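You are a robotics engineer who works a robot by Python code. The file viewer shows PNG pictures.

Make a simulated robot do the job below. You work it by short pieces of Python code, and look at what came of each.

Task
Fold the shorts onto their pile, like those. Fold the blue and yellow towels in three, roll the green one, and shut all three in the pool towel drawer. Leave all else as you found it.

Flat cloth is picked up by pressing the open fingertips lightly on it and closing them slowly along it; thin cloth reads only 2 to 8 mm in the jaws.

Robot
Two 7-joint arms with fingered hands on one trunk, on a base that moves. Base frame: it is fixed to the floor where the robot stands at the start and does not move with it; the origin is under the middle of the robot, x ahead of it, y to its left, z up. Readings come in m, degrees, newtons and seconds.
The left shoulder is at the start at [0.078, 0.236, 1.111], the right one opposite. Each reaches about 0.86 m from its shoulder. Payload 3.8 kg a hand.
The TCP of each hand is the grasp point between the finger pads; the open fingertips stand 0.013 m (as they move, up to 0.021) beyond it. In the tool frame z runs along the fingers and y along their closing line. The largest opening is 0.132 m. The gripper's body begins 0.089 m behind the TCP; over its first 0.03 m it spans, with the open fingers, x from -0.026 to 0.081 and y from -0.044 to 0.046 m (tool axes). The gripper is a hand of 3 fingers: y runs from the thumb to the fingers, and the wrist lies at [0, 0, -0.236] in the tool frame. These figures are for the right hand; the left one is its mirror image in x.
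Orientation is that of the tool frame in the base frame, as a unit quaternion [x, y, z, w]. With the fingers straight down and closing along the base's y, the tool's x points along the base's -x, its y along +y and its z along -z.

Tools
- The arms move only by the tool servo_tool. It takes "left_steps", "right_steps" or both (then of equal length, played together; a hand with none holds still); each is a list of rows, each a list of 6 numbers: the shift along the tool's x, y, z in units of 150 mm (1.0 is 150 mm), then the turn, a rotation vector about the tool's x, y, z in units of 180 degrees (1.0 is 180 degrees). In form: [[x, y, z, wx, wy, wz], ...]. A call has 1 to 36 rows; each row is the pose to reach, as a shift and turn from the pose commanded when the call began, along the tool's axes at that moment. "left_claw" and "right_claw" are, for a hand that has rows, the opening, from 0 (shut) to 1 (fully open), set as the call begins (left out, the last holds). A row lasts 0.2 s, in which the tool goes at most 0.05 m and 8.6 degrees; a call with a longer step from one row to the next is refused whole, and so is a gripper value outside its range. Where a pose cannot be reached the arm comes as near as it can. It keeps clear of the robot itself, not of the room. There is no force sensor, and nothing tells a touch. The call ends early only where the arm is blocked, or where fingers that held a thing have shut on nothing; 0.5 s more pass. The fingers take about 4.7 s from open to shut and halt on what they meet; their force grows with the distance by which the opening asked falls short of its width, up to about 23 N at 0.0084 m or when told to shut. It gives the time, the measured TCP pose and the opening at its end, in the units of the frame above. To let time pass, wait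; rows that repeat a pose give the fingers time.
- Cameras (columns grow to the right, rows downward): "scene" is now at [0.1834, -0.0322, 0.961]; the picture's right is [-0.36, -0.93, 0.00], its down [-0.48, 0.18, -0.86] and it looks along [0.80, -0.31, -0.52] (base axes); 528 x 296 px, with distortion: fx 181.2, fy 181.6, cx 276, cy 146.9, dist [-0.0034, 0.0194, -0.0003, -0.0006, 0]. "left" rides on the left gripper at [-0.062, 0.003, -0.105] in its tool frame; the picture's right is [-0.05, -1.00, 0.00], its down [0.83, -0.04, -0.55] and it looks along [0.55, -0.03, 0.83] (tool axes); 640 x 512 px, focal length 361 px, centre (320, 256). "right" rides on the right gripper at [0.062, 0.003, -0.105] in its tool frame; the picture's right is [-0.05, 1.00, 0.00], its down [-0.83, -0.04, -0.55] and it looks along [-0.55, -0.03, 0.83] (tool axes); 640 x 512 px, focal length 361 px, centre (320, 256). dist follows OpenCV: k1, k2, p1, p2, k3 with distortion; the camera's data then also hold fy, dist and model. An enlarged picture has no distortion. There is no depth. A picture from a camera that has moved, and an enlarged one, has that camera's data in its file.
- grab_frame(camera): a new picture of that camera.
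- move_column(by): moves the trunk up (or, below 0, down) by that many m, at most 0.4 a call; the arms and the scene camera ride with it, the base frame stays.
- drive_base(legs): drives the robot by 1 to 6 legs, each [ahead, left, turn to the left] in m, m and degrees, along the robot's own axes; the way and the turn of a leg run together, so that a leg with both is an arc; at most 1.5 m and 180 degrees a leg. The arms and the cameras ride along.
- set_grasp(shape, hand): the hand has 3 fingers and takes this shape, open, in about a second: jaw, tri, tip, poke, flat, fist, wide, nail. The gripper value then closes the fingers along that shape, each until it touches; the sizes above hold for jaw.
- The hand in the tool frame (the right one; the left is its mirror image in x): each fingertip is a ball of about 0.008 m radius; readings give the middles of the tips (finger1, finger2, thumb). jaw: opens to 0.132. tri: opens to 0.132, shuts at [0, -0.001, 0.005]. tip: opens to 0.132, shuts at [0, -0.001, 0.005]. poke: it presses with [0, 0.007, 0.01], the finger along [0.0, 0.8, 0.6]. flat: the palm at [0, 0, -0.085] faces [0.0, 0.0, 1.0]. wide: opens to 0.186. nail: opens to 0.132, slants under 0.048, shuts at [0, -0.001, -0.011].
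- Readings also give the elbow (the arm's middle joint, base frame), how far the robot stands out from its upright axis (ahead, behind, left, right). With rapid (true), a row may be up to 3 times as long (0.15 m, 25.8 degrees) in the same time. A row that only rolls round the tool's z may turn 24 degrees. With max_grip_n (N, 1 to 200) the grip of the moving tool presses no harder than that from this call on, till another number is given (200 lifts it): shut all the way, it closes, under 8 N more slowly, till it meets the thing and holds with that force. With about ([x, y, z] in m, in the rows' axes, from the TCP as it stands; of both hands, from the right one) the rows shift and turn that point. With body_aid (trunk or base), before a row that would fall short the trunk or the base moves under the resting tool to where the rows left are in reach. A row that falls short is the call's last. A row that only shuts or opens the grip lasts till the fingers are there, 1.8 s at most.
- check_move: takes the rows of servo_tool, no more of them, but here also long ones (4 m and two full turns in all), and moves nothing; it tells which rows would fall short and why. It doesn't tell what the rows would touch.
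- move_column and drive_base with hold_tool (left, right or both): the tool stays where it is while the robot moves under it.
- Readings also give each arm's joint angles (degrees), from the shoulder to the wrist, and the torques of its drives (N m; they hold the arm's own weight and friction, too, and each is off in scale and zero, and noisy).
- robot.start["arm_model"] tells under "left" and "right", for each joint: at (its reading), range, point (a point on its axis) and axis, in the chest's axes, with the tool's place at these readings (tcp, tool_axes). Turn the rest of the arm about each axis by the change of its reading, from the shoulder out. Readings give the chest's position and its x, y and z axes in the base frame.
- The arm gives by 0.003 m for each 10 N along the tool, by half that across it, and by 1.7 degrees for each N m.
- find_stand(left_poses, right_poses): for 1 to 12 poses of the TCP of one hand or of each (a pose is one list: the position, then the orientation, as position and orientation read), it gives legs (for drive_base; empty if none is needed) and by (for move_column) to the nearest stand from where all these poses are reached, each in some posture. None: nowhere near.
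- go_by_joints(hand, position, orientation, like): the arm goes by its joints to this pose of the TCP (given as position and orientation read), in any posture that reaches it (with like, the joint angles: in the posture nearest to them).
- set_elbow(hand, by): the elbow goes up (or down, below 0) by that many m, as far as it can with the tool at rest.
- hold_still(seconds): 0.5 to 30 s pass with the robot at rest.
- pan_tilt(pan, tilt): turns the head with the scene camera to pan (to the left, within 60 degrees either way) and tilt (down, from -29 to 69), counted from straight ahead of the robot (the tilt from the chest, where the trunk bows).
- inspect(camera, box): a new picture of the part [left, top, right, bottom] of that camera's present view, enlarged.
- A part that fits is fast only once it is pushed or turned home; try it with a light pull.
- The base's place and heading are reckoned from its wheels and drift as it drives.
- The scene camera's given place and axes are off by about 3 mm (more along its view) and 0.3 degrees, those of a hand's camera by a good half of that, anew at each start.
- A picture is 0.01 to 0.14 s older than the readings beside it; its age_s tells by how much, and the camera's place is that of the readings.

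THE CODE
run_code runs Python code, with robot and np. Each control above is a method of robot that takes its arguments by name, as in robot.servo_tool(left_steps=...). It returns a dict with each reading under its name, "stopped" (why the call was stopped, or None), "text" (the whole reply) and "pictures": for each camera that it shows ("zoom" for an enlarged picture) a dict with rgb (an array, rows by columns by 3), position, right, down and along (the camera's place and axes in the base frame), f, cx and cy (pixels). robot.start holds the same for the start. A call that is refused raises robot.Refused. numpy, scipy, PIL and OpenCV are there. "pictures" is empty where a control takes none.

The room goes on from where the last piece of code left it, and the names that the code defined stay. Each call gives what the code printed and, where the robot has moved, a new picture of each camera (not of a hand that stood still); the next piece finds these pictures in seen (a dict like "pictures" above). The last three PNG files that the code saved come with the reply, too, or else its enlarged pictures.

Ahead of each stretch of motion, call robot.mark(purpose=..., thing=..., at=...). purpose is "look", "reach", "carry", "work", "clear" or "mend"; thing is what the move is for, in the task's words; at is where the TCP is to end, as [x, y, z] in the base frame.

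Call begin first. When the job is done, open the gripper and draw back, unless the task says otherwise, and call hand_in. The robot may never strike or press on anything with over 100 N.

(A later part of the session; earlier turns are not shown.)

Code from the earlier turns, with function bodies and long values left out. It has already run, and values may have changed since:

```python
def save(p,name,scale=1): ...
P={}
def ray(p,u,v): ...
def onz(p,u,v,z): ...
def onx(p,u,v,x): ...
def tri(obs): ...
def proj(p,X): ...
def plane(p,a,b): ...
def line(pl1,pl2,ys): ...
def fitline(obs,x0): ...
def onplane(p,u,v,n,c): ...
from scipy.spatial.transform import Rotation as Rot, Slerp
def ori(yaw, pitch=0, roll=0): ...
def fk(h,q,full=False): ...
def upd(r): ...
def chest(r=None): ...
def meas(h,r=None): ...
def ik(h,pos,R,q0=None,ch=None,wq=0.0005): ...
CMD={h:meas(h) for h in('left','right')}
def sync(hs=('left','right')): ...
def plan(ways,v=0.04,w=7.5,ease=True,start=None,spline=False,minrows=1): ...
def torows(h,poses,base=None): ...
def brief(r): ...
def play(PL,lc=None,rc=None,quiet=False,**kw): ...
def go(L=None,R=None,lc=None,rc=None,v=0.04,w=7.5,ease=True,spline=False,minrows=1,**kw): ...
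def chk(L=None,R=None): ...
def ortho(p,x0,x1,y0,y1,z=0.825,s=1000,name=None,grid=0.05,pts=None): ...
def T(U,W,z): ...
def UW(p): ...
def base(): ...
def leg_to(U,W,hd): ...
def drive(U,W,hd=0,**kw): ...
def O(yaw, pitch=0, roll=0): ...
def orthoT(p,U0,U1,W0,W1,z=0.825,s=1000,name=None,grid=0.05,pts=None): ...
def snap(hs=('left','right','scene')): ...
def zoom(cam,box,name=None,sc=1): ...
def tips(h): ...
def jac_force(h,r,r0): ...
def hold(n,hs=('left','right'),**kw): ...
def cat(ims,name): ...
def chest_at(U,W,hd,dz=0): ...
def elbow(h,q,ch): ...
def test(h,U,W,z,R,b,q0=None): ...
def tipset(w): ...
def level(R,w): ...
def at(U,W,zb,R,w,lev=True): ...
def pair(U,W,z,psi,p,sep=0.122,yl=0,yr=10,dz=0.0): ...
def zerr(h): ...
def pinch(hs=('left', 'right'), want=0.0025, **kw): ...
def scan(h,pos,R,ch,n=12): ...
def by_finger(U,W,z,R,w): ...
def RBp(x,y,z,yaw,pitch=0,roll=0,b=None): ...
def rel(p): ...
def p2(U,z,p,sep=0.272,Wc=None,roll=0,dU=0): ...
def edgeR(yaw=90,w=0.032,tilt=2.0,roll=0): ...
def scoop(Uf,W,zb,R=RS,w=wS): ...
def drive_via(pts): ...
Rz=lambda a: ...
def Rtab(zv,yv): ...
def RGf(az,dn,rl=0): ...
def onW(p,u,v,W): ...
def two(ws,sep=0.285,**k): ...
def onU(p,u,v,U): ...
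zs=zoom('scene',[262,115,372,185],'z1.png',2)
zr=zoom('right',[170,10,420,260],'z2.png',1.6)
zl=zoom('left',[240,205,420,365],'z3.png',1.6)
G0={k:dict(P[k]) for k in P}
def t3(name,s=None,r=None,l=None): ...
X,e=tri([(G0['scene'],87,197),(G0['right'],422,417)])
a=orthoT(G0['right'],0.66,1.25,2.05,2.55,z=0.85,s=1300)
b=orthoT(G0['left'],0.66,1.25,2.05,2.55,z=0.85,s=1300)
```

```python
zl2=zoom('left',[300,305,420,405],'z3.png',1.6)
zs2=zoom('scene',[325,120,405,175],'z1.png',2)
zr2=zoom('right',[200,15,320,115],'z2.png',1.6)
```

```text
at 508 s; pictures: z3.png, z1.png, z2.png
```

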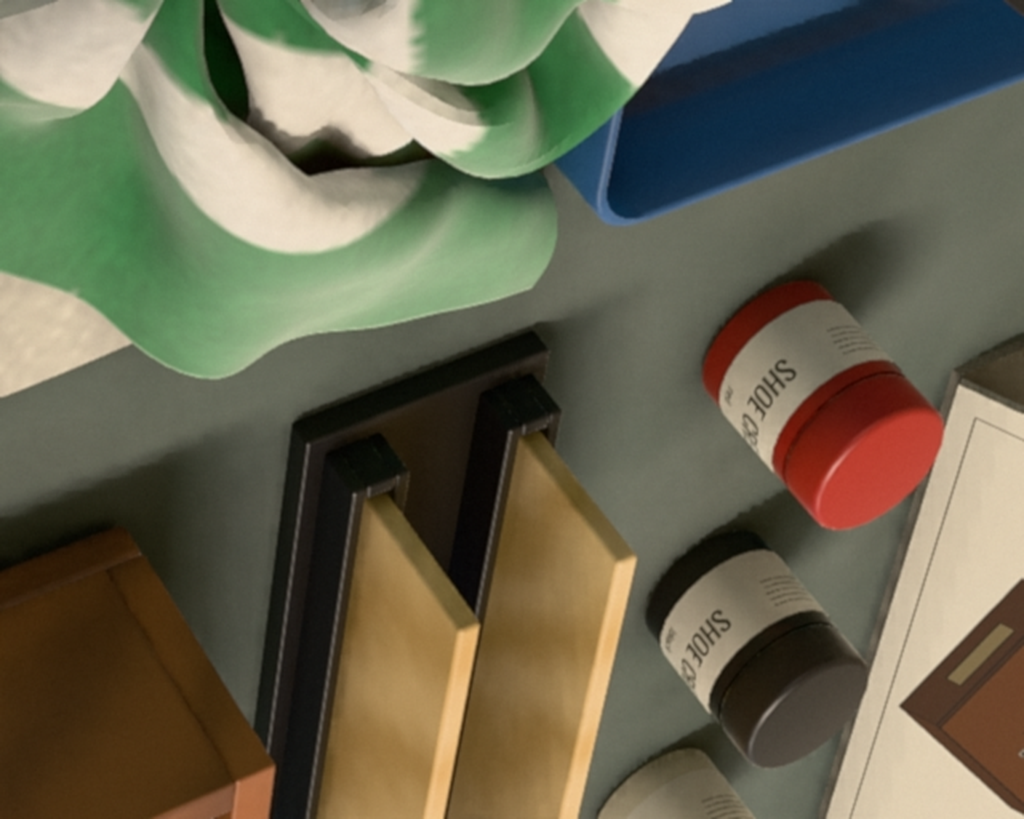

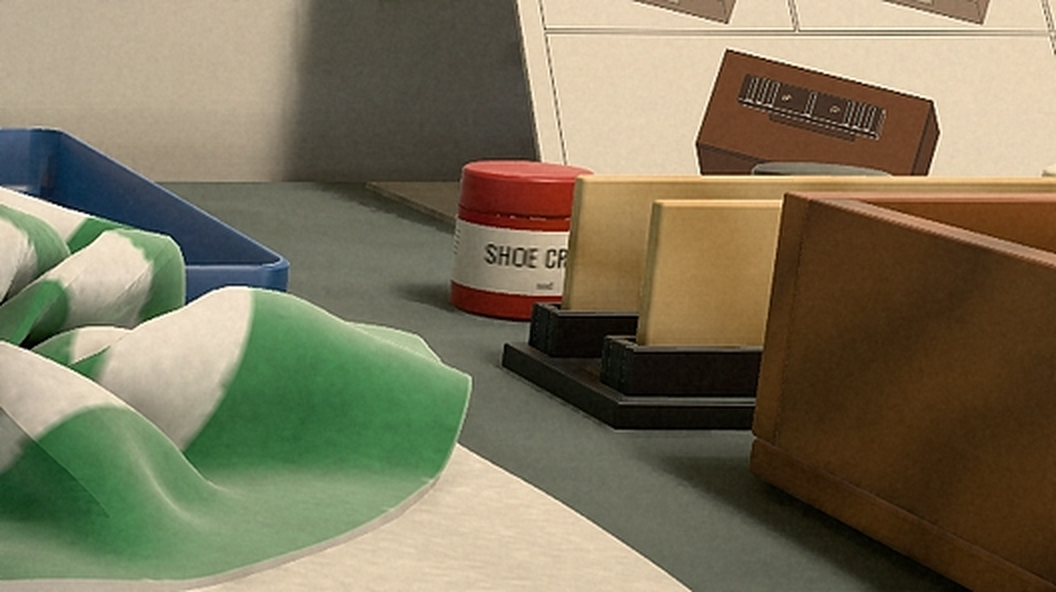

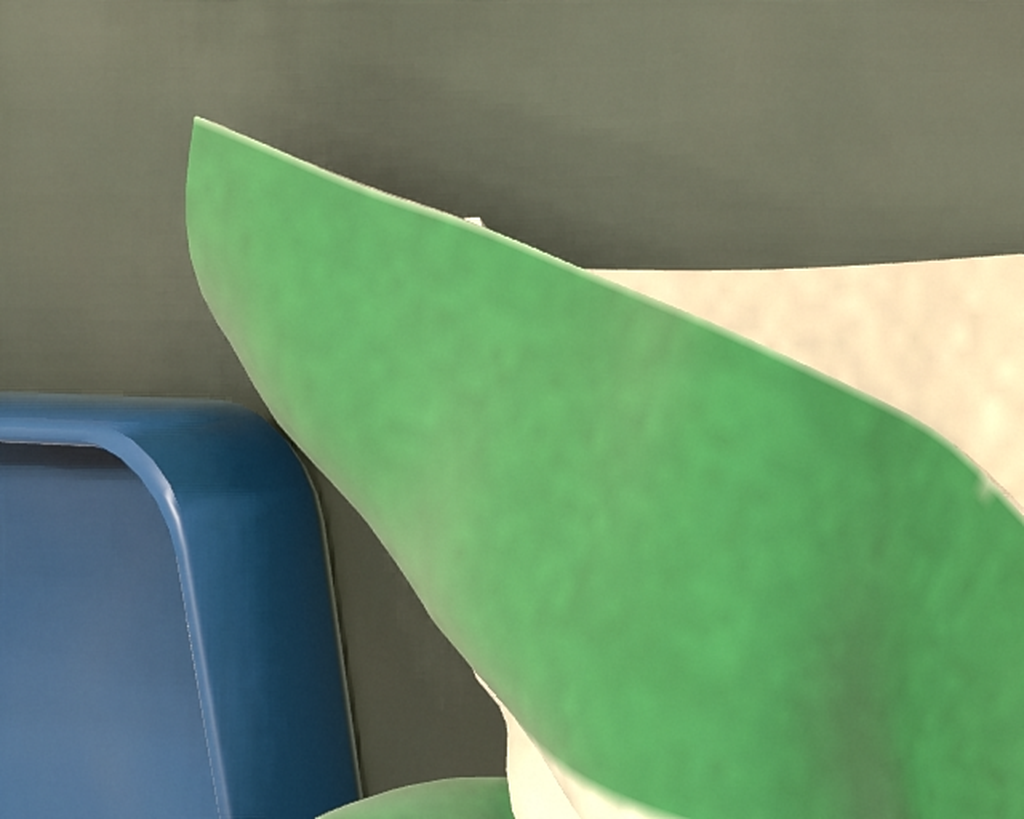

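```python
t3('P1',(612,362),(657,543),(332,535))
t3('P1b',(612,362),(657,543),None); t3('P1c',(612,362),None,(332,535))
t3('P2',(480,306),(567,567),(437,522)); t3('P2b',None,(600,605),(400,497)); t3('P2c',(480,306),(600,605),(400,497))
t3('P3',(280,285),(548,722),(483,250))
t3('valley',(665,398),(598,412),(418,562))
zr3=zoom('right',[280,125,390,235],'z2.png',1.6)
```

```text
P1 [0.8888 2.3045 0.8726] [0.0098 0.0043 0.0076]
P1b [0.8842 2.3008 0.8796] [0.0052 0.0052]
P1c [0.8915 2.2998 0.8687] [0.0081 0.0081]
P2 [0.9189 2.321  0.8842] [0.0055 0.0043 0.0044]
P2b [0.9065 2.3305 0.883 ] [0.0028 0.0028]
P2c [0.9058 2.3302 0.8855] [0.0021 0.0023 0.0039]
P3 [0.9374 2.3912 0.8782] [0.0103 0.0034 0.0123]
valley [0.9243 2.2699 0.8529] [0.0031 0.0021 0.0028]
at 508 s; pictures: z2.png
```

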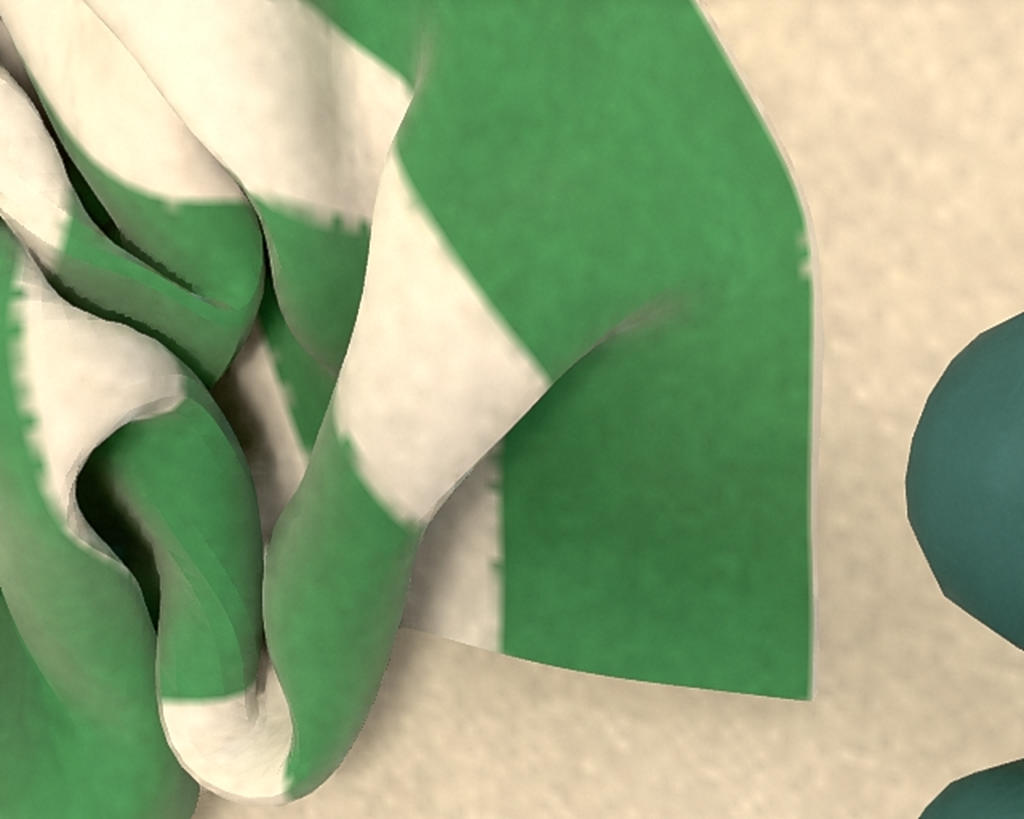

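```python
RR=O(55,0); wR=0.048
hov=(T(0.900,2.318,0.925),RR); g=(T(0.902,2.317,0.871),RR)
r=chk(R=[hov,g,(T(0.96,2.32,1.05),O(70,12)),(T(0.95,2.32,1.25),O(85,35)),(T(0.88,2.32,1.41),O(90,50))])
robot.mark(purpose="reach",thing="raised fold of the green towel",at=[float(x) for x in g[0]])
go(R=[(T(0.87,2.30,1.0),O(65,8)),hov],rc=wR/0.132,spline=True)
snap()
c=orthoT(P['right'],0.80,1.04,2.20,2.44,z=0.875,s=3000,grid=0.02,pts=list(tips('right')))
d=orthoT(P['left'],0.80,1.04,2.20,2.44,z=0.875,s=3000,grid=0.02,pts=list(tips('right')))
cat([c,d],'o.png'); zoom('scene',[262,105,372,185],'z1.png',2)
```

```text
every row is in reach
right fingertips at the last pose, as now bent (base frame): [[1.077, 2.216, 1.384], [1.079, 2.24, 1.383], [1.117, 2.224, 1.432]]
t 510.7 
 l p[1.0156, 2.5333, 1.1398] err(mm)[-0.2 -0.8  0.4] 0.1deg w 0.0455 q[126, 78, -60, 115, -84, 98, 67] elb[0.83 2.81 1.24]
 r p[1.1139, 2.2224, 0.9243] err(mm)[-0.2 -0.6 -0.7] 0.2deg w 0.0487 q[113, 40, -75, 61, -86, 93, 80] elb[0.87 2.06 1.14]
 base [0.5021, 2.3921, -6.1] chest [0.5355, 2.3849, 1.1049] stopped: None
at 511 s; pictures: scene, right, o.png, z1.png
```

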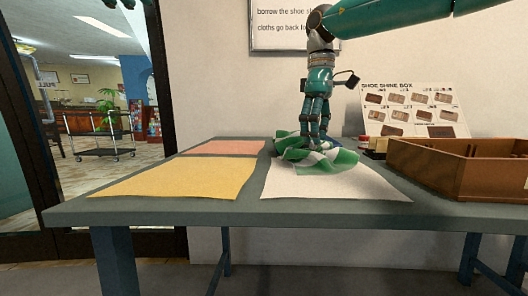

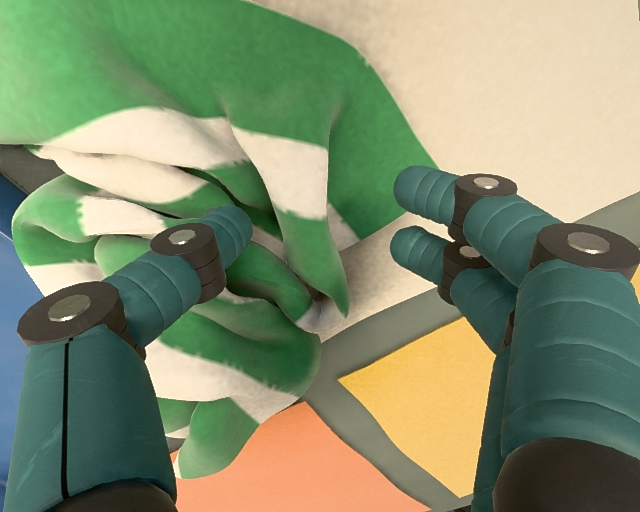

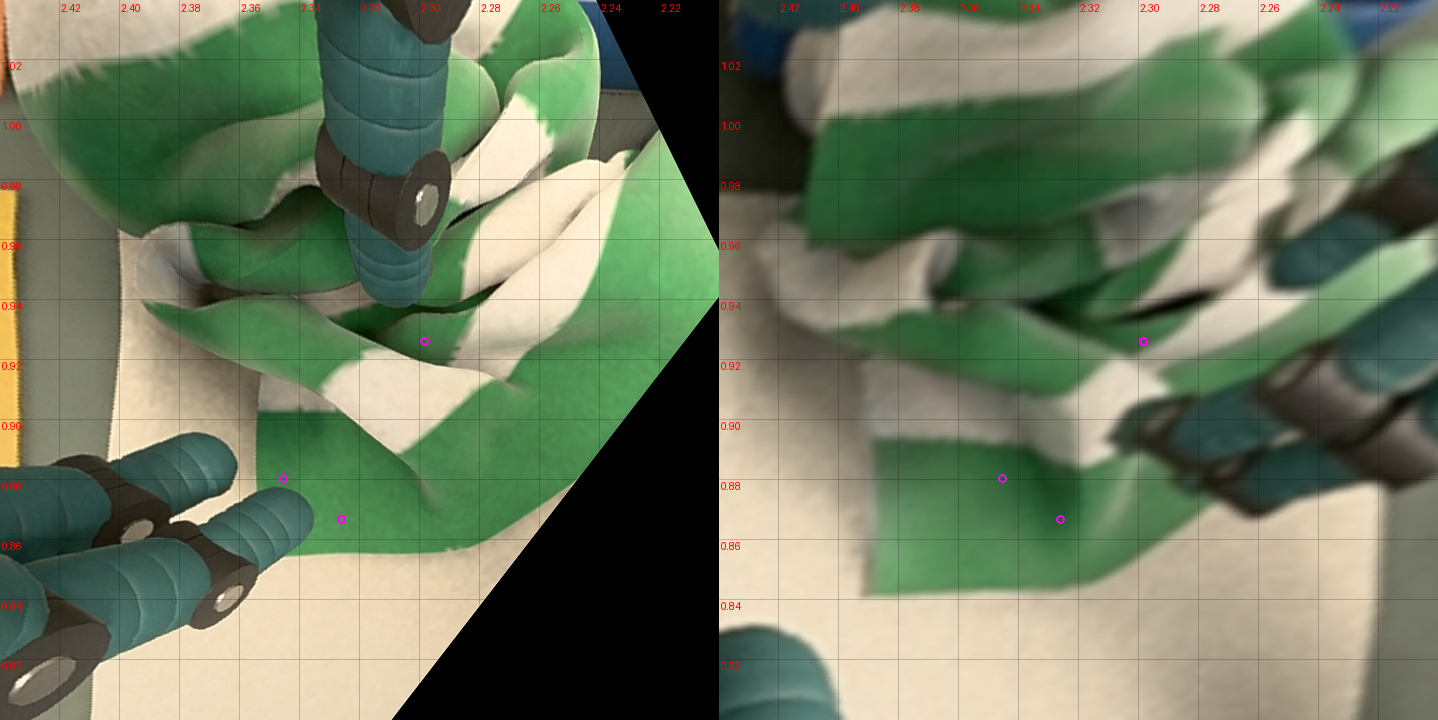

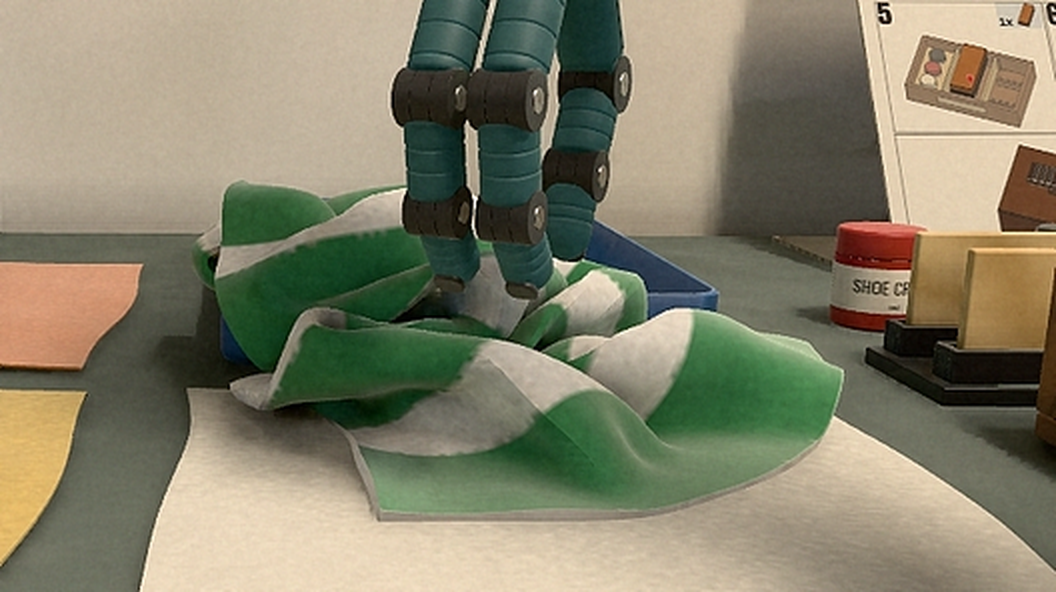

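```python
g=(T(0.904,2.316,0.870),RR)
robot.mark(purpose="reach",thing="raised fold of the green towel",at=[float(x) for x in g[0]])
go(R=g,v=0.025,quiet=True); print(zerr('right'))
r=hold(1,hs=('right',),rc=0)
robot.mark(purpose="carry",thing="green towel",at=[float(x) for x in T(0.94,2.318,0.99)])
go(R=[(T(0.912,2.316,0.92),RR),(T(0.94,2.318,0.99),O(65,6))],v=0.022,spline=True)
snap(); zoom('scene',[242,80,392,205],'z1.png',2); save(P['left'],'l.png')
```

```text
0.0007000000000000339
t 514.9 
 l p[1.0158, 2.5335, 1.1396] err(mm)[ 0.  -0.6  0.2] 0.0deg w 0.0455 q[126, 78, -60, 115, -84, 98, 67] elb[0.83 2.81 1.24]
 r p[1.118, 2.22, 0.8702] err(mm)[ 0.1 -0.6  0.2] 0.3deg w 0.0000 q[109, 39, -76, 60, -88, 88, 79] elb[0.87 2.06 1.12]
 base [0.5021, 2.3921, -6.1] chest [0.5356, 2.3849, 1.1049] stopped: None
t 516.9 
 l p[1.0157, 2.5335, 1.1396] err(mm)[-0.1 -0.6  0.2] 0.0deg w 0.0455 q[126, 78, -60, 115, -84, 98, 67] elb[0.83 2.81 1.24]
 r p[1.1532, 2.2185, 0.9901] err(mm)[-0.8 -0.8  0.1] 0.2deg w 0.0000 q[120, 37, -74, 50, -88, 94, 64] elb[0.87 2.08 1.18]
 base [0.5021, 2.3921, -6.1] chest [0.5356, 2.385, 1.1049] stopped: None
at 517 s; pictures: scene, right, z1.png, l.png
```

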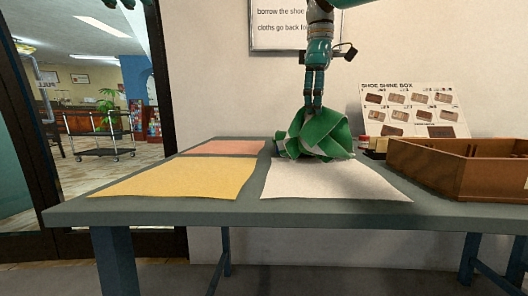

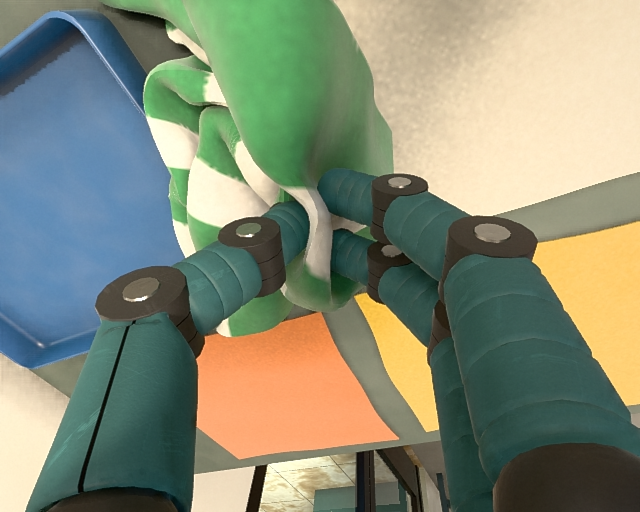

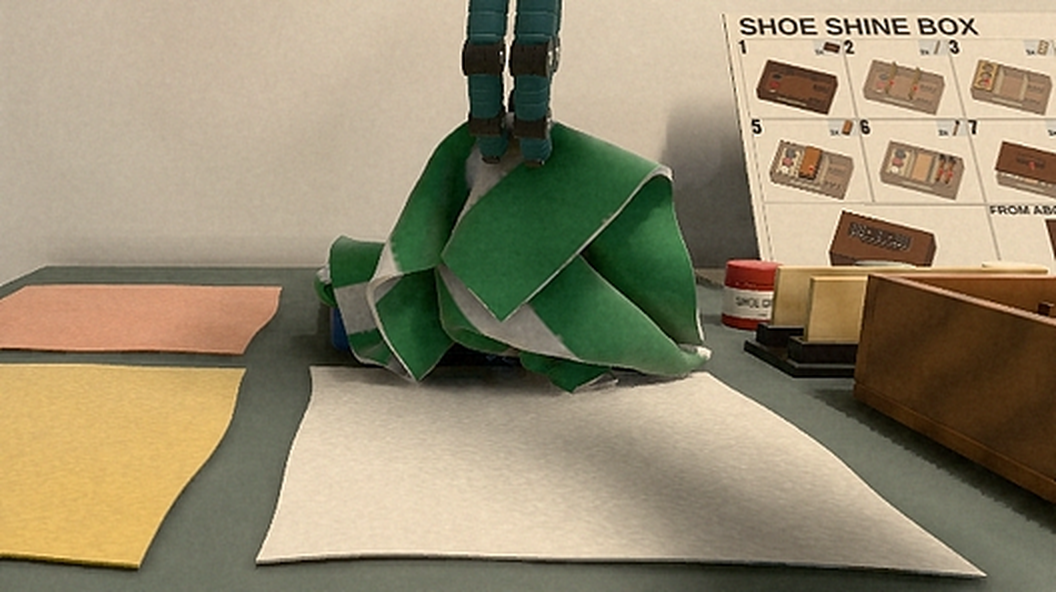

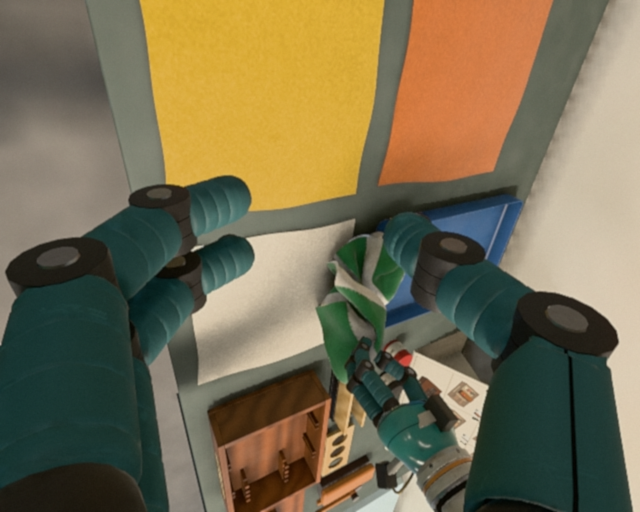

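```python
ws=[(T(0.985,2.32,1.10),O(78,22)),(T(0.995,2.32,1.28),O(88,42)),(T(0.975,2.32,1.47),O(90,62))]
r=chk(R=ws)
if 'every row' in r['text']:
    robot.mark(purpose="carry",thing="green towel",at=[float(x) for x in ws[-1][0]])
    go(R=ws,v=0.028,spline=True)
    snap(); save(P['scene'],'s.png',2)
```

```text
right hand would fall short: row 3 (row 3: the arm is stretched; short by 0.023 m and 2.0 degrees; the last pose is in reach with the trunk moved by 0.05 m; with body_aid the robot looks for a place from which the rows are in reach)
right fingertips at the last pose, as now bent (base frame): [[1.189, 2.205, 1.461], [1.192, 2.229, 1.462], [1.198, 2.217, 1.478]]
at 517 s; pictures: scene
```

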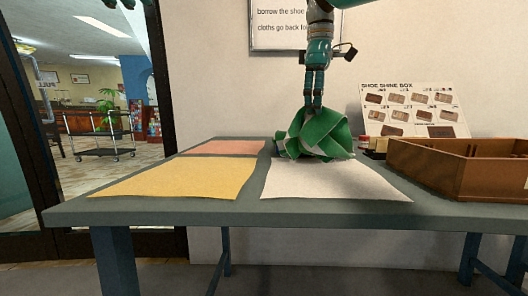

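```python
ws=[(T(0.985,2.32,1.10),O(78,22)),(T(0.995,2.32,1.28),O(88,45)),(T(0.975,2.32,1.38),O(90,58)),(T(0.92,2.32,1.45),O(90,60))]
r=chk(R=ws)
if 'every row' in r['text']:
    robot.mark(purpose="carry",thing="green towel",at=[float(x) for x in ws[-1][0]])
    go(R=ws,v=0.028,spline=True)
    snap(); save(P['scene'],'s.png',2)
```

```text
every row is in reach
right fingertips at the last pose, as now bent (base frame): [[1.134, 2.21, 1.441], [1.137, 2.234, 1.442], [1.143, 2.222, 1.457]]
t 521.7 
 l p[1.0159, 2.5333, 1.1395] err(mm)[ 0.1 -0.8  0.1] 0.0deg w 0.0455 q[126, 78, -60, 115, -84, 98, 67] elb[0.83 2.81 1.24]
 r p[1.1336, 2.2223, 1.4499] err(mm)[-0.6 -0.8 -0.1] 0.1deg w 0.0000 q[157, 43, -72, 49, -106, 87, 38] elb[0.77 2.1  1.36]
 base [0.5021, 2.3921, -6.1] chest [0.5358, 2.3848, 1.1049] stopped: None
at 522 s; pictures: scene, right, s.png
```

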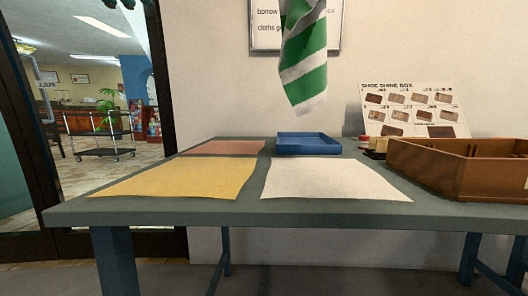

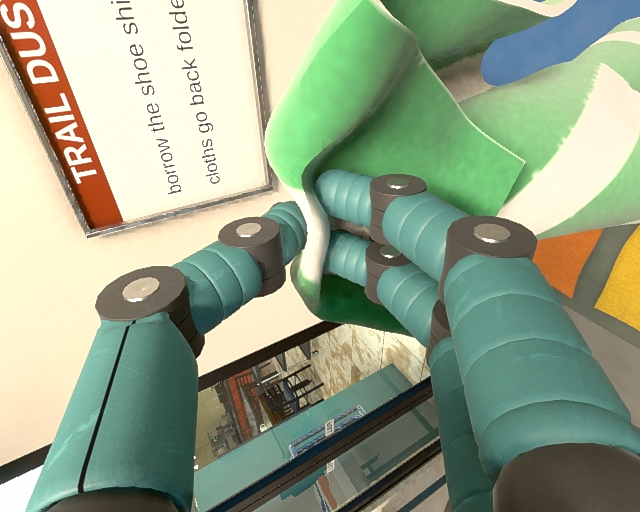

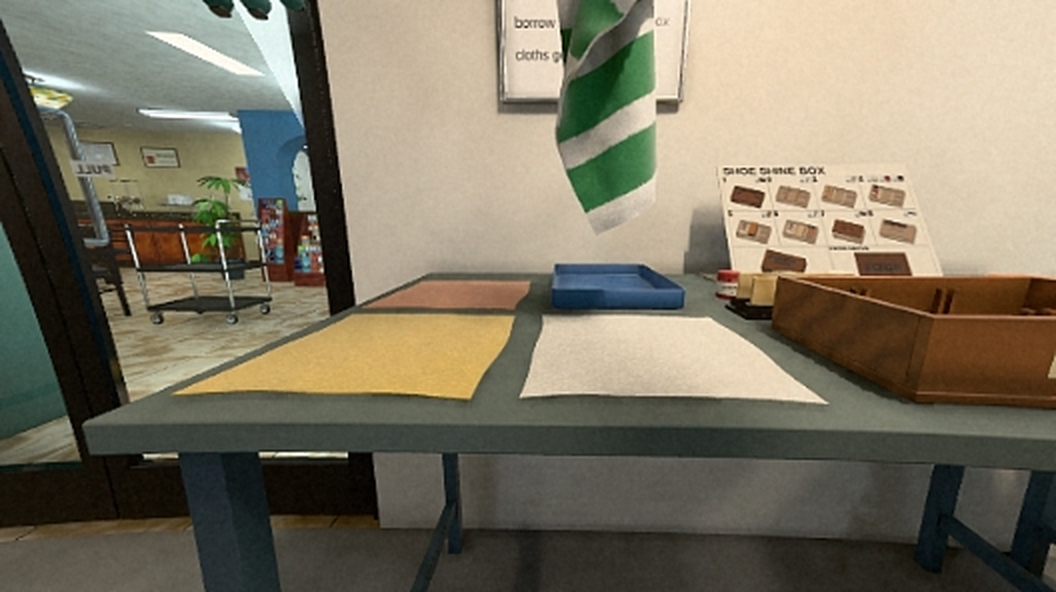

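```python
robot.mark(purpose="carry",thing="green towel",at=[float(x) for x in T(0.87,0.39,1.45)])
drive_via([(0.03,2.15,0),(0.05,1.10,0),(0.215,0.50,0)])
upd(robot.pan_tilt(pan=-5,tilt=-22))
snap(); save(P['scene'],'s.png',2)
print(UW(CMD['right'][0]),UW(CMD['left'][0]))
```

```text
took 18.0 now UW [0.2587 0.5044] hd 1.2 None
[0.9086 0.4201 1.4502] [0.7519 0.7132 1.1396]
at 541 s; pictures: scene, right, left, s.png
```

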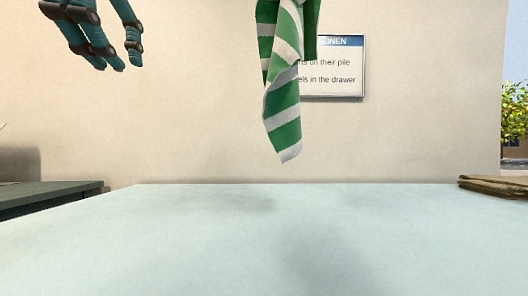

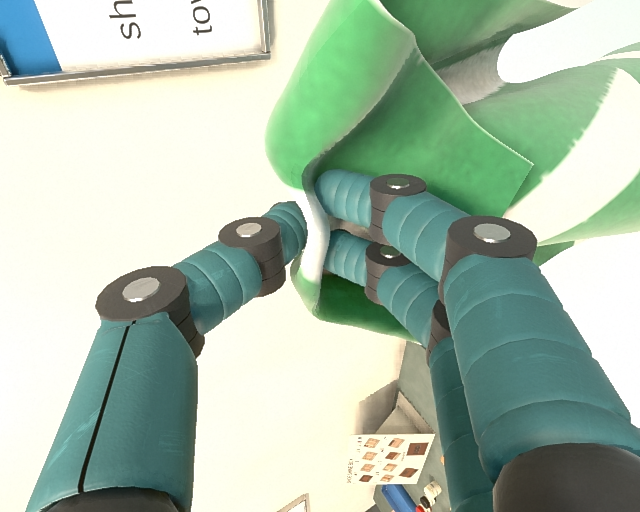

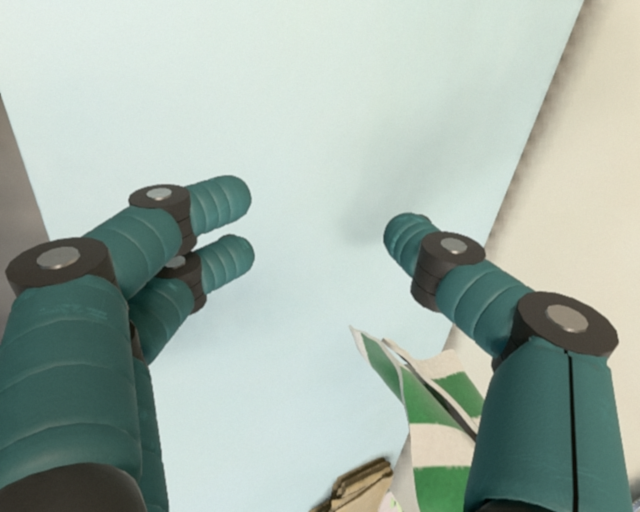

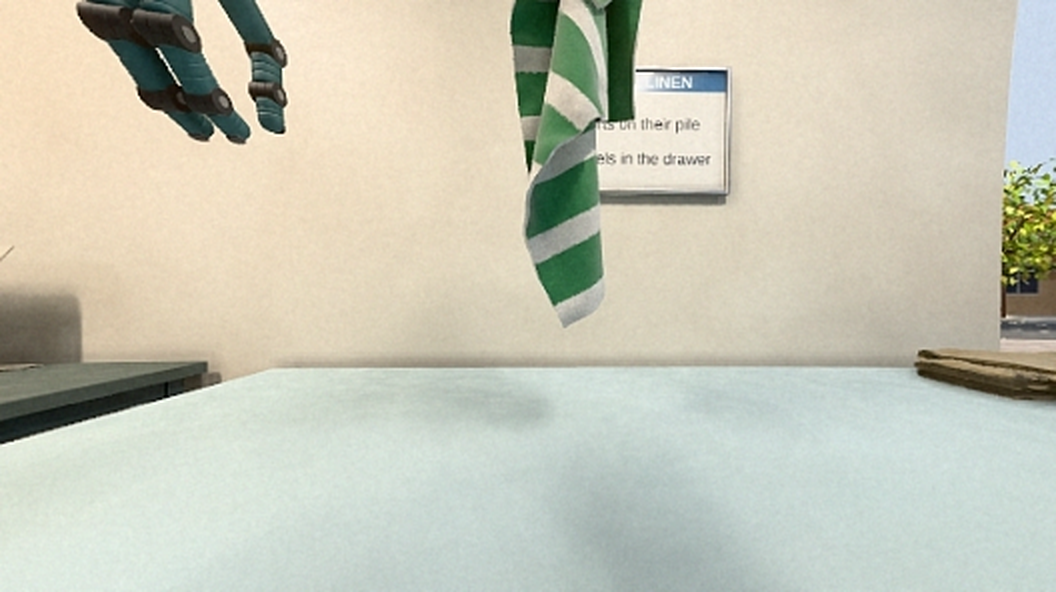

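```python
pr=(T(0.88,0.45,1.345),O(90,45))
pl=(T(0.76,0.66,1.22),Rz(-35)*O(90,80))
r=chk(L=pl,R=pr)
if 'every row' in r['text']:
    robot.mark(purpose="reach",thing="corner of the green towel",at=[float(x) for x in pl[0]])
    go(L=pl,R=pr,v=0.03,w=6,lc=0.34)
    snap(); save(P['scene'],'s.png',2); zoom('scene',[190,0,360,110],'z1.png',2)
```

```text
every row is in reach
left fingertips at the last pose, as now bent (base frame): [[0.826, 0.595, 1.189], [0.81, 0.576, 1.189], [0.826, 0.579, 1.251]]
right fingertips at the last pose, as now bent (base frame): [[0.916, 0.353, 1.337], [0.919, 0.377, 1.338], [0.929, 0.364, 1.349]]
t 546.1 
 l p[0.8179, 0.5851, 1.2194] err(mm)[-0.8 -0.4 -0.6] 0.3deg w 0.0455 q[103, 104, -49, 137, -117, 31, 59] elb[0.5  1.   1.21]
 r p[0.9179, 0.3649, 1.3446] err(mm)[-0.5 -0.3 -0.4] 0.4deg w 0.0000 q[151, 44, -71, 61, -99, 97, 50] elb[0.61 0.19 1.34]
 base [0.3051, 0.4776, -4.2] chest [0.3411, 0.474, 1.1047] stopped: None
at 547 s; pictures: scene, right, left, s.png, z1.png
```

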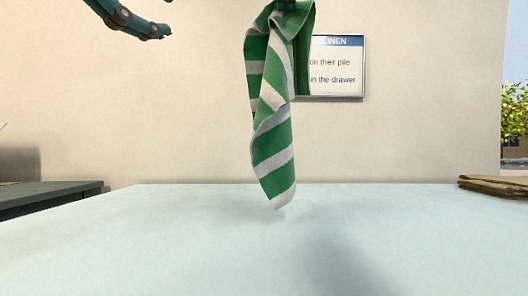

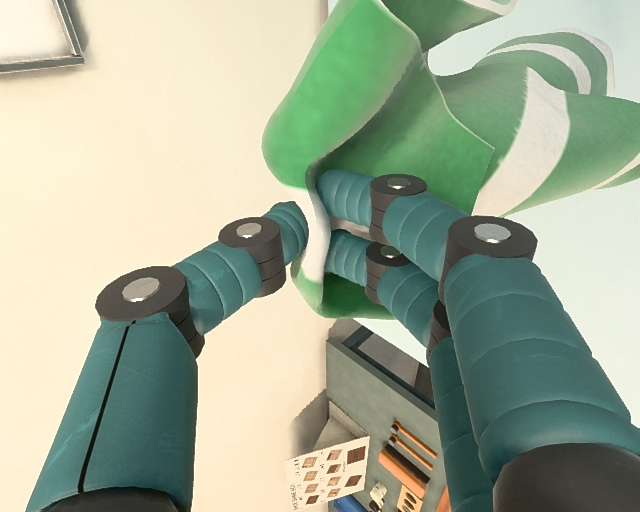

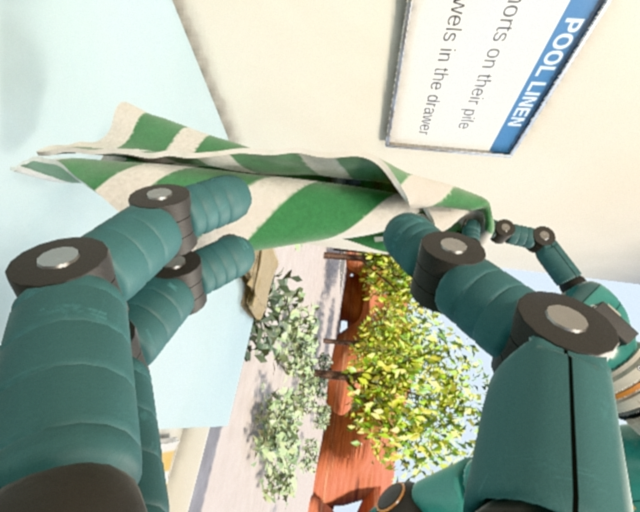

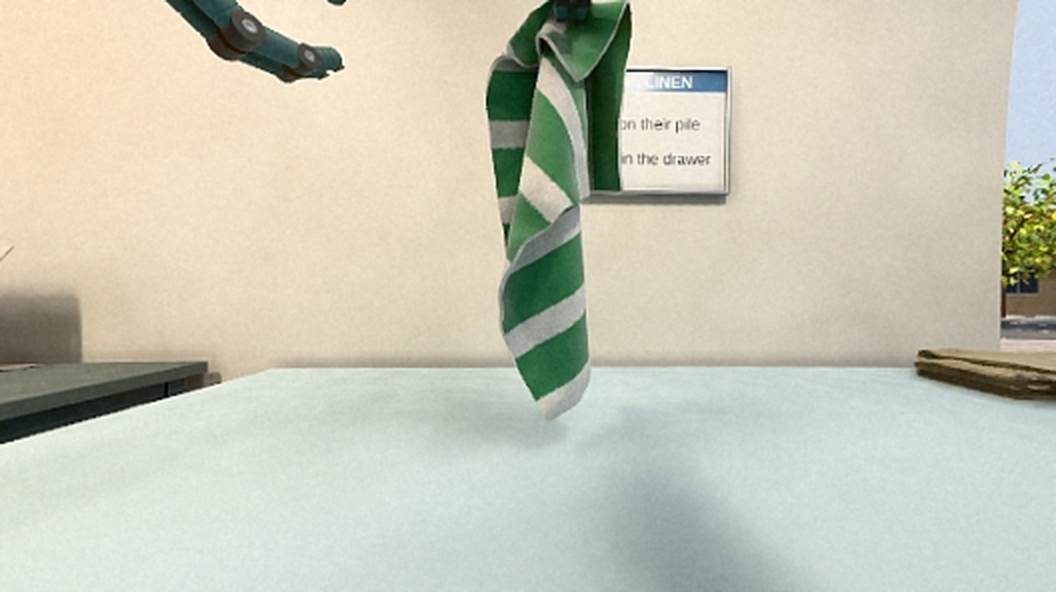

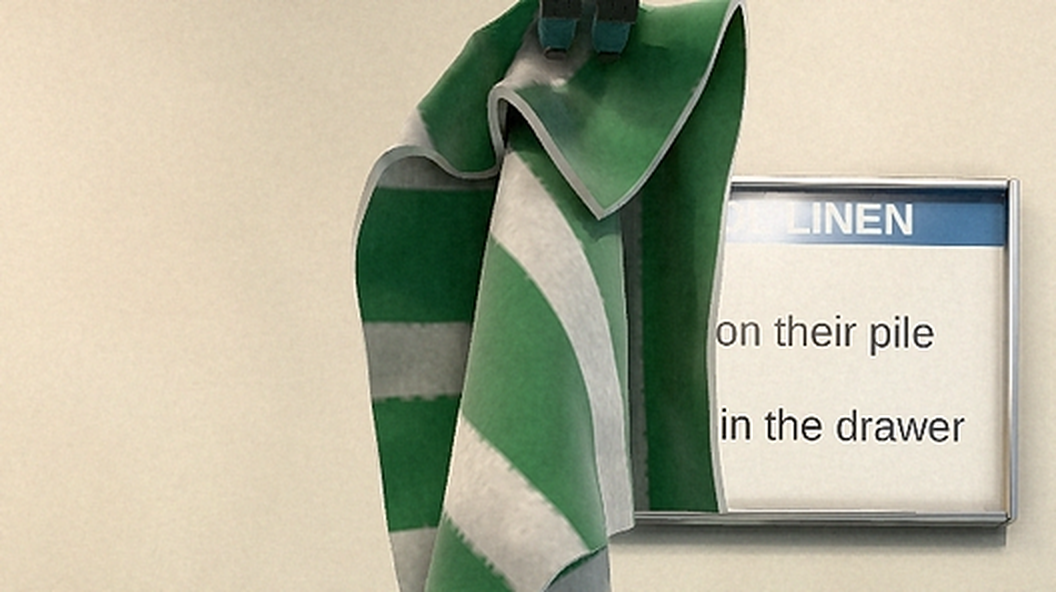

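```python
snap()
zs=zoom('scene',[190,0,360,110],'z1.png',2)
zl=zoom('left',[300,130,500,290],'z3.png',1.6)
zr=zoom('right',[380,0,640,220],'z2.png',1.6)
```

```text
at 547 s; pictures: z1.png, z3.png, z2.png
```

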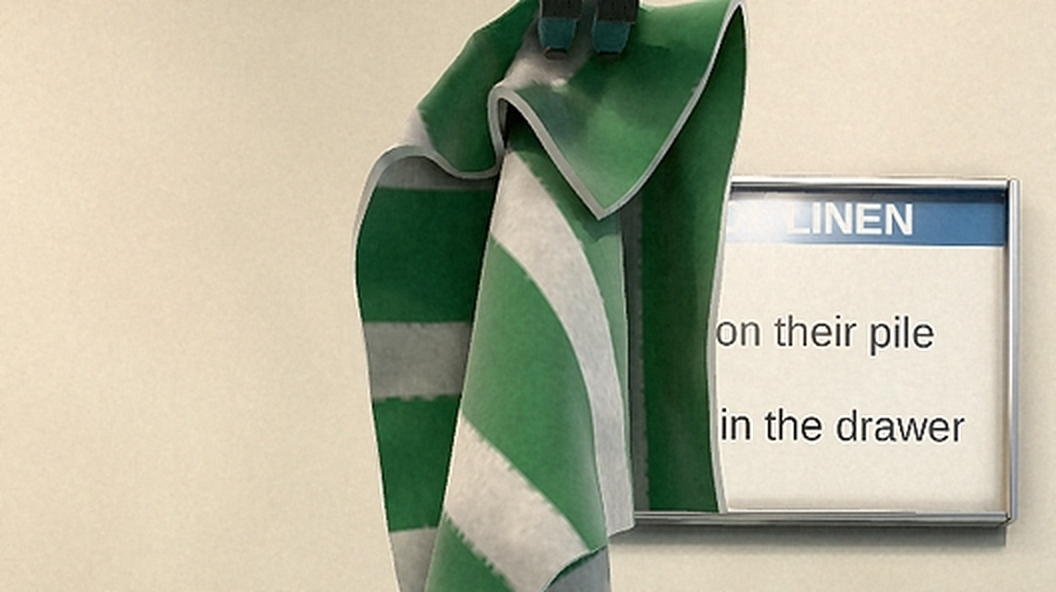

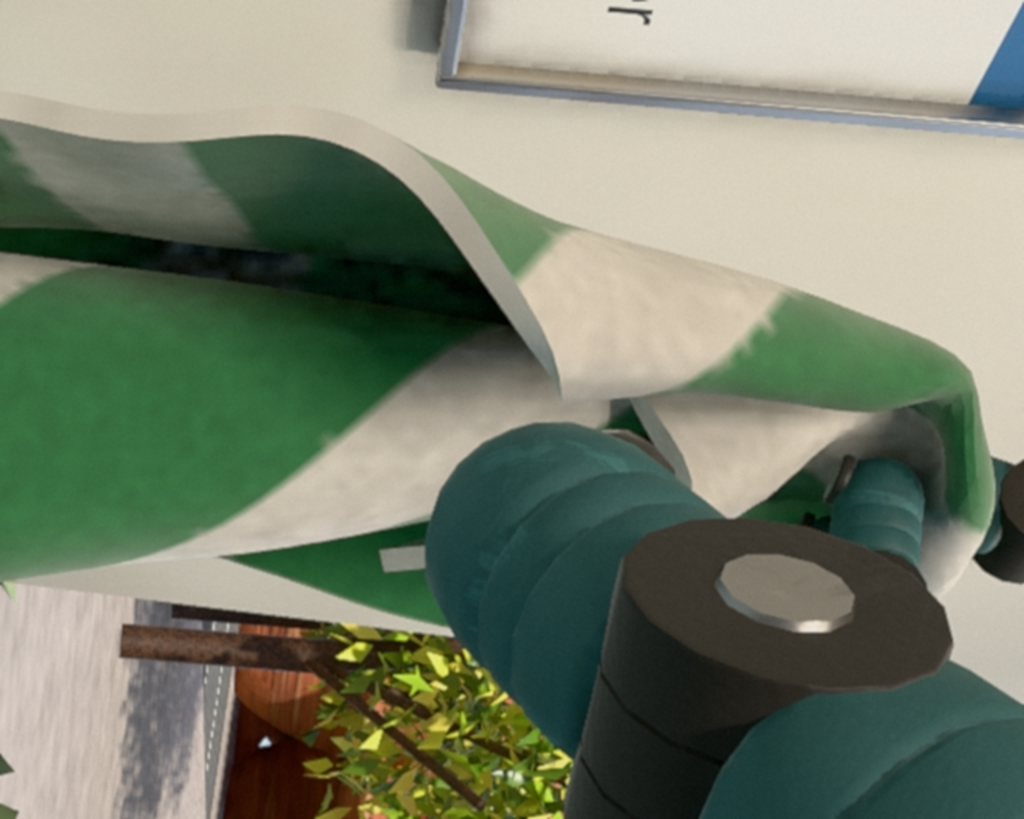

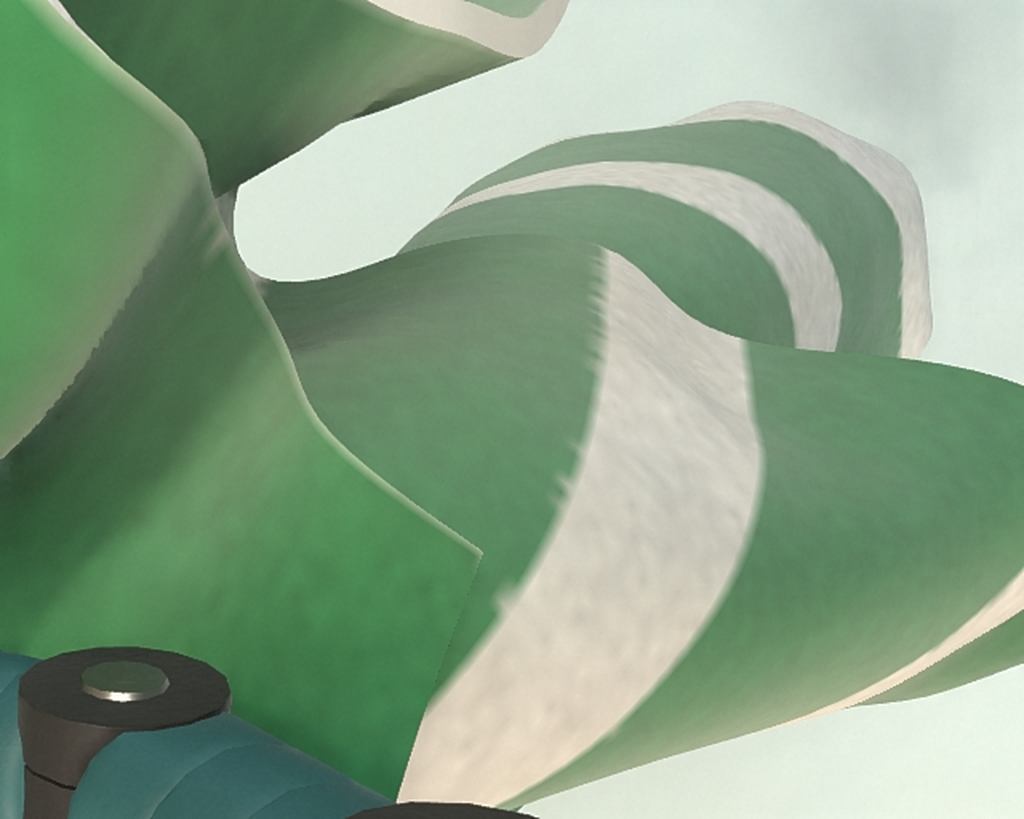

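```python
A_=t3('A',(602,216),(482,552),(382,560))
t3('hemkink',(690,105),(320,425),None)
t3('hemtop',(737,5),(195,140),None)
t3('longtop',(500,88),None,(700,500))
for W in (0.44,0.46,0.48): print('body front',onW(zl,383/1.6,530/1.6,W), onW(zl,100/1.6,570/1.6,W))
for U in (0.86,0.88,0.90,0.93): print('B',onU(zs,725/2,512/2,U),onU(zs,520/2,105/2,U))
print(tips('right'))
```

```text
A [0.8613 0.4426 1.2479] [0.0027 0.0024 0.0028]
hemkink [0.8606 0.4117 1.299 ] [0.0048 0.0048]
hemtop [0.8535 0.3907 1.3351] [0.0017 0.0017]
longtop [0.8565 0.4871 1.2962] [0.0019 0.0019]
body front [0.8673 0.44   1.2449] [0.8509 0.44   1.1918]
body front [0.8577 0.46   1.2444] [0.8423 0.46   1.1944]
body front [0.8481 0.48   1.2438] [0.8337 0.48   1.1971]
B [0.86   0.3923 1.1275] [0.86   0.4784 1.2943]
B [0.88   0.387  1.1332] [0.88   0.4774 1.3082]
B [0.9    0.3818 1.1389] [0.9    0.4764 1.3221]
B [0.93   0.3739 1.1476] [0.93   0.4748 1.343 ]
[[0.8789 0.438  1.3361]
 [0.8791 0.4621 1.3377]
 [0.8905 0.4497 1.3479]]
at 547 s; pictures: none, as the robot has not moved
```

```python
GA=T(0.860,0.446,1.270)
def sl(R1,f,R0=None): return Slerp([0,1],Rot.concatenate([R0 or CMD['left'][1],R1]))(f)
for zv in [(0.5,0,0.87),(0.5,-0.25,0.83),(0.5,-0.45,0.74),(0.35,-0.35,0.87),(0.6,-0.3,0.74),(0.4,-0.65,0.65)]:
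    R_=Rtab(zv,(1,0,0)); pre=(GA+T(-0.03,0.005,-0.06),R_)
    mid=(T(0.79,0.55,1.205),sl(R_,0.55))
    r=robot.check_move(left_steps=torows('left',[mid,pre,(GA,R_)]))
    q=None
    for p_,Rr in plan({'left':[mid,pre,(GA,R_)]})['left']: q,e=ik('left',p_,Rr,q)
    print(zv,r['text'][:150].replace('\n',' | '),q,e)
```

```text
(0.5, 0, 0.87) left hand would fall short: row 1, 2, 3 (row 1: joint 4, 5 at its end (1 is at the shoulder); short by 0.053 m and 20.0 degrees; another posture of th [  72.  -18.   -6.   81. -154.  -30.  -57.] 0.0
(0.5, -0.25, 0.83) left hand would fall short: row 1, 2, 3 (row 1: joint 4, 5 at its end (1 is at the shoulder); short by 0.042 m and 15.0 degrees; another posture of th [  70.   -9.   -8.   91. -160.  -12.  -52.] 0.0
(0.5, -0.45, 0.74) every row is in reach | left fingertips at the last pose, as now bent (base frame): [[0.929, 0.376, 1.267], [0.927, 0.356, 1.254], [0.871, 0.355, 1.286] [  71.    3.  -13.   98. -161.    0.  -47.] 0.0
(0.35, -0.35, 0.87) every row is in reach | left fingertips at the last pose, as now bent (base frame): [[0.93, 0.373, 1.269], [0.928, 0.351, 1.26], [0.869, 0.36, 1.284]] [  74.    4.  -16.   85. -161.  -23.  -43.] 0.0
(0.6, -0.3, 0.74) left hand would fall short: row 1, 2, 3 (row 1: joint 4, 5 at its end (1 is at the shoulder); short by 0.042 m and 14.0 degrees; another posture of th [  68.  -14.   -4.   99. -160.    3.  -60.] 0.0
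(0.4, -0.65, 0.65) every row is in reach | left fingertips at the last pose, as now bent (base frame): [[0.93, 0.374, 1.273], [0.928, 0.357, 1.256], [0.869, 0.354, 1.281]] [  77.   25.  -24.   97. -160.   -2.  -34.] 0.0
at 547 s; pictures: scene
```

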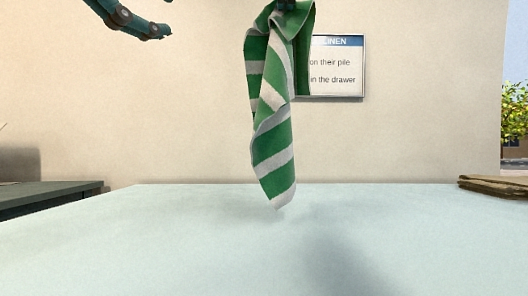

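```python
p=P['scene']
print('back edge',[UW(onz(p,u,v,0.82)).round(3) for u,v in [(136,184),(264,183.5),(400,184)]])
pl0=P['left']; print('left cam back edge',[UW(onz(pl0,u,v,0.82)).round(3) for u,v in [(176,2),(227,135)]],'front',[UW(onz(pl0,u,v,0.82)).round(3) for u,v in [(175,428),(218,426)]])
pr0=P['right']; print('right cam back edge',UW(onz(pr0,328,15,0.82)),'left edge',UW(onz(pr0,362,322,0.82)),UW(onz(pr0,430,370,0.82)))
wr=[(T(0.92,0.30,1.32),O(65,42)),(T(0.90,0.30,1.24),O(45,30)),(T(0.84,0.40,1.10),O(32,15)),(T(0.765,0.53,0.99),O(30,5)),(T(0.715,0.615,0.935),O(30,5))]
wl=[(T(0.75,0.74,1.19),sl(O(90,20),0.25)),(T(0.74,0.80,1.16),sl(O(90,20),0.5)),(T(0.73,0.86,1.12),sl(O(90,20),0.75)),(T(0.72,0.90,1.07),O(90,20)),(T(0.71,0.91,1.03),O(90,10))]
r=chk(wl,wr)
for p_,R_ in wr: print(R_.apply([0,0,1]).round(2),R_.apply([0,1,0]).round(2))
```

```text
back edge [array([1.427, 1.153, 0.82 ]), array([1.393, 0.501, 0.82 ]), array([ 1.337, -0.193,  0.82 ])]
left cam back edge [array([1.352, 0.326, 0.82 ]), array([ 1.33 , -0.021,  0.82 ])] front [array([ 0.569, -0.24 ,  0.82 ]), array([ 0.551, -0.602,  0.82 ])]
right cam back edge [1.3728 0.3894 0.82  ] left edge [1.2828 1.134  0.82  ] [1.0593 1.1589 0.82  ]
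every row is in reach
left fingertips at the last pose, as now bent (base frame): [[0.764, 0.854, 1.02], [0.762, 0.83, 1.02], [0.824, 0.836, 1.032]]
right fingertips at the last pose, as now bent (base frame): [[0.756, 0.546, 0.928], [0.778, 0.555, 0.931], [0.774, 0.535, 0.931]]
[ 0.67 -0.06 -0.74] [-0.63  0.48 -0.61]
[ 0.5  -0.05 -0.87] [-0.54  0.76 -0.35]
[ 0.26 -0.02 -0.97] [-0.43  0.89 -0.14]
[ 0.09 -0.01 -1.  ] [-0.41  0.91 -0.04]
[ 0.09 -0.01 -1.  ] [-0.41  0.91 -0.04]
at 547 s; pictures: scene
```

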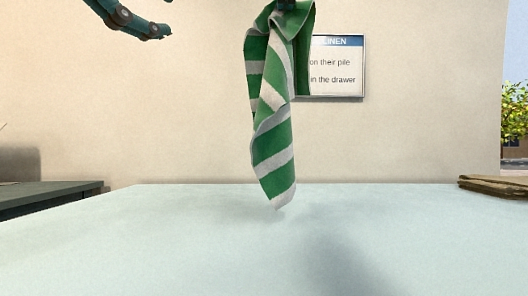

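```python
pts_back=[onz(p,136,184,0.82),onz(p,264,183.5,0.82),onz(p,400,184,0.82),onz(pl0,176,2,0.82),onz(pl0,227,135,0.82),onz(pr0,328,15,0.82)]
pts_front=[onz(pl0,175,428,0.82),onz(pl0,218,426,0.82)]
pts_left=[onz(pr0,362,322,0.82),onz(pr0,430,370,0.82)]
for th in (-8,-8.5,-9,-9.5):
    f=lambda X: Rz(-th).apply(X)[:2].round(3)
    print(th,[f(x) for x in pts_back],[f(x) for x in pts_front],[f(x) for x in pts_left])
```

```text
-8 [array([1.374, 1.216]), array([1.369, 0.564]), array([ 1.344, -0.132]), array([1.336, 0.387]), array([1.329, 0.039]), array([1.354, 0.451])] [array([ 0.579, -0.214]), array([ 0.577, -0.577])] [array([1.23 , 1.191]), array([1.006, 1.206])]
-8.5 [array([1.363, 1.228]), array([1.364, 0.576]), array([ 1.345, -0.12 ]), array([1.332, 0.398]), array([1.329, 0.051]), array([1.35 , 0.463])] [array([ 0.581, -0.208]), array([ 0.582, -0.571])] [array([1.22 , 1.202]), array([0.995, 1.214])]
-9 [array([1.352, 1.24 ]), array([1.358, 0.588]), array([ 1.346, -0.108]), array([1.329, 0.41 ]), array([1.329, 0.063]), array([1.346, 0.475])] [array([ 0.582, -0.203]), array([ 0.587, -0.566])] [array([1.209, 1.212]), array([0.984, 1.223])]
-9.5 [array([1.341, 1.252]), array([1.353, 0.599]), array([ 1.347, -0.097]), array([1.325, 0.421]), array([1.328, 0.074]), array([1.341, 0.487])] [array([ 0.584, -0.198]), array([ 0.592, -0.561])] [array([1.198, 1.223]), array([0.974, 1.232])]
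at 547 s; pictures: none, as the robot has not moved
```

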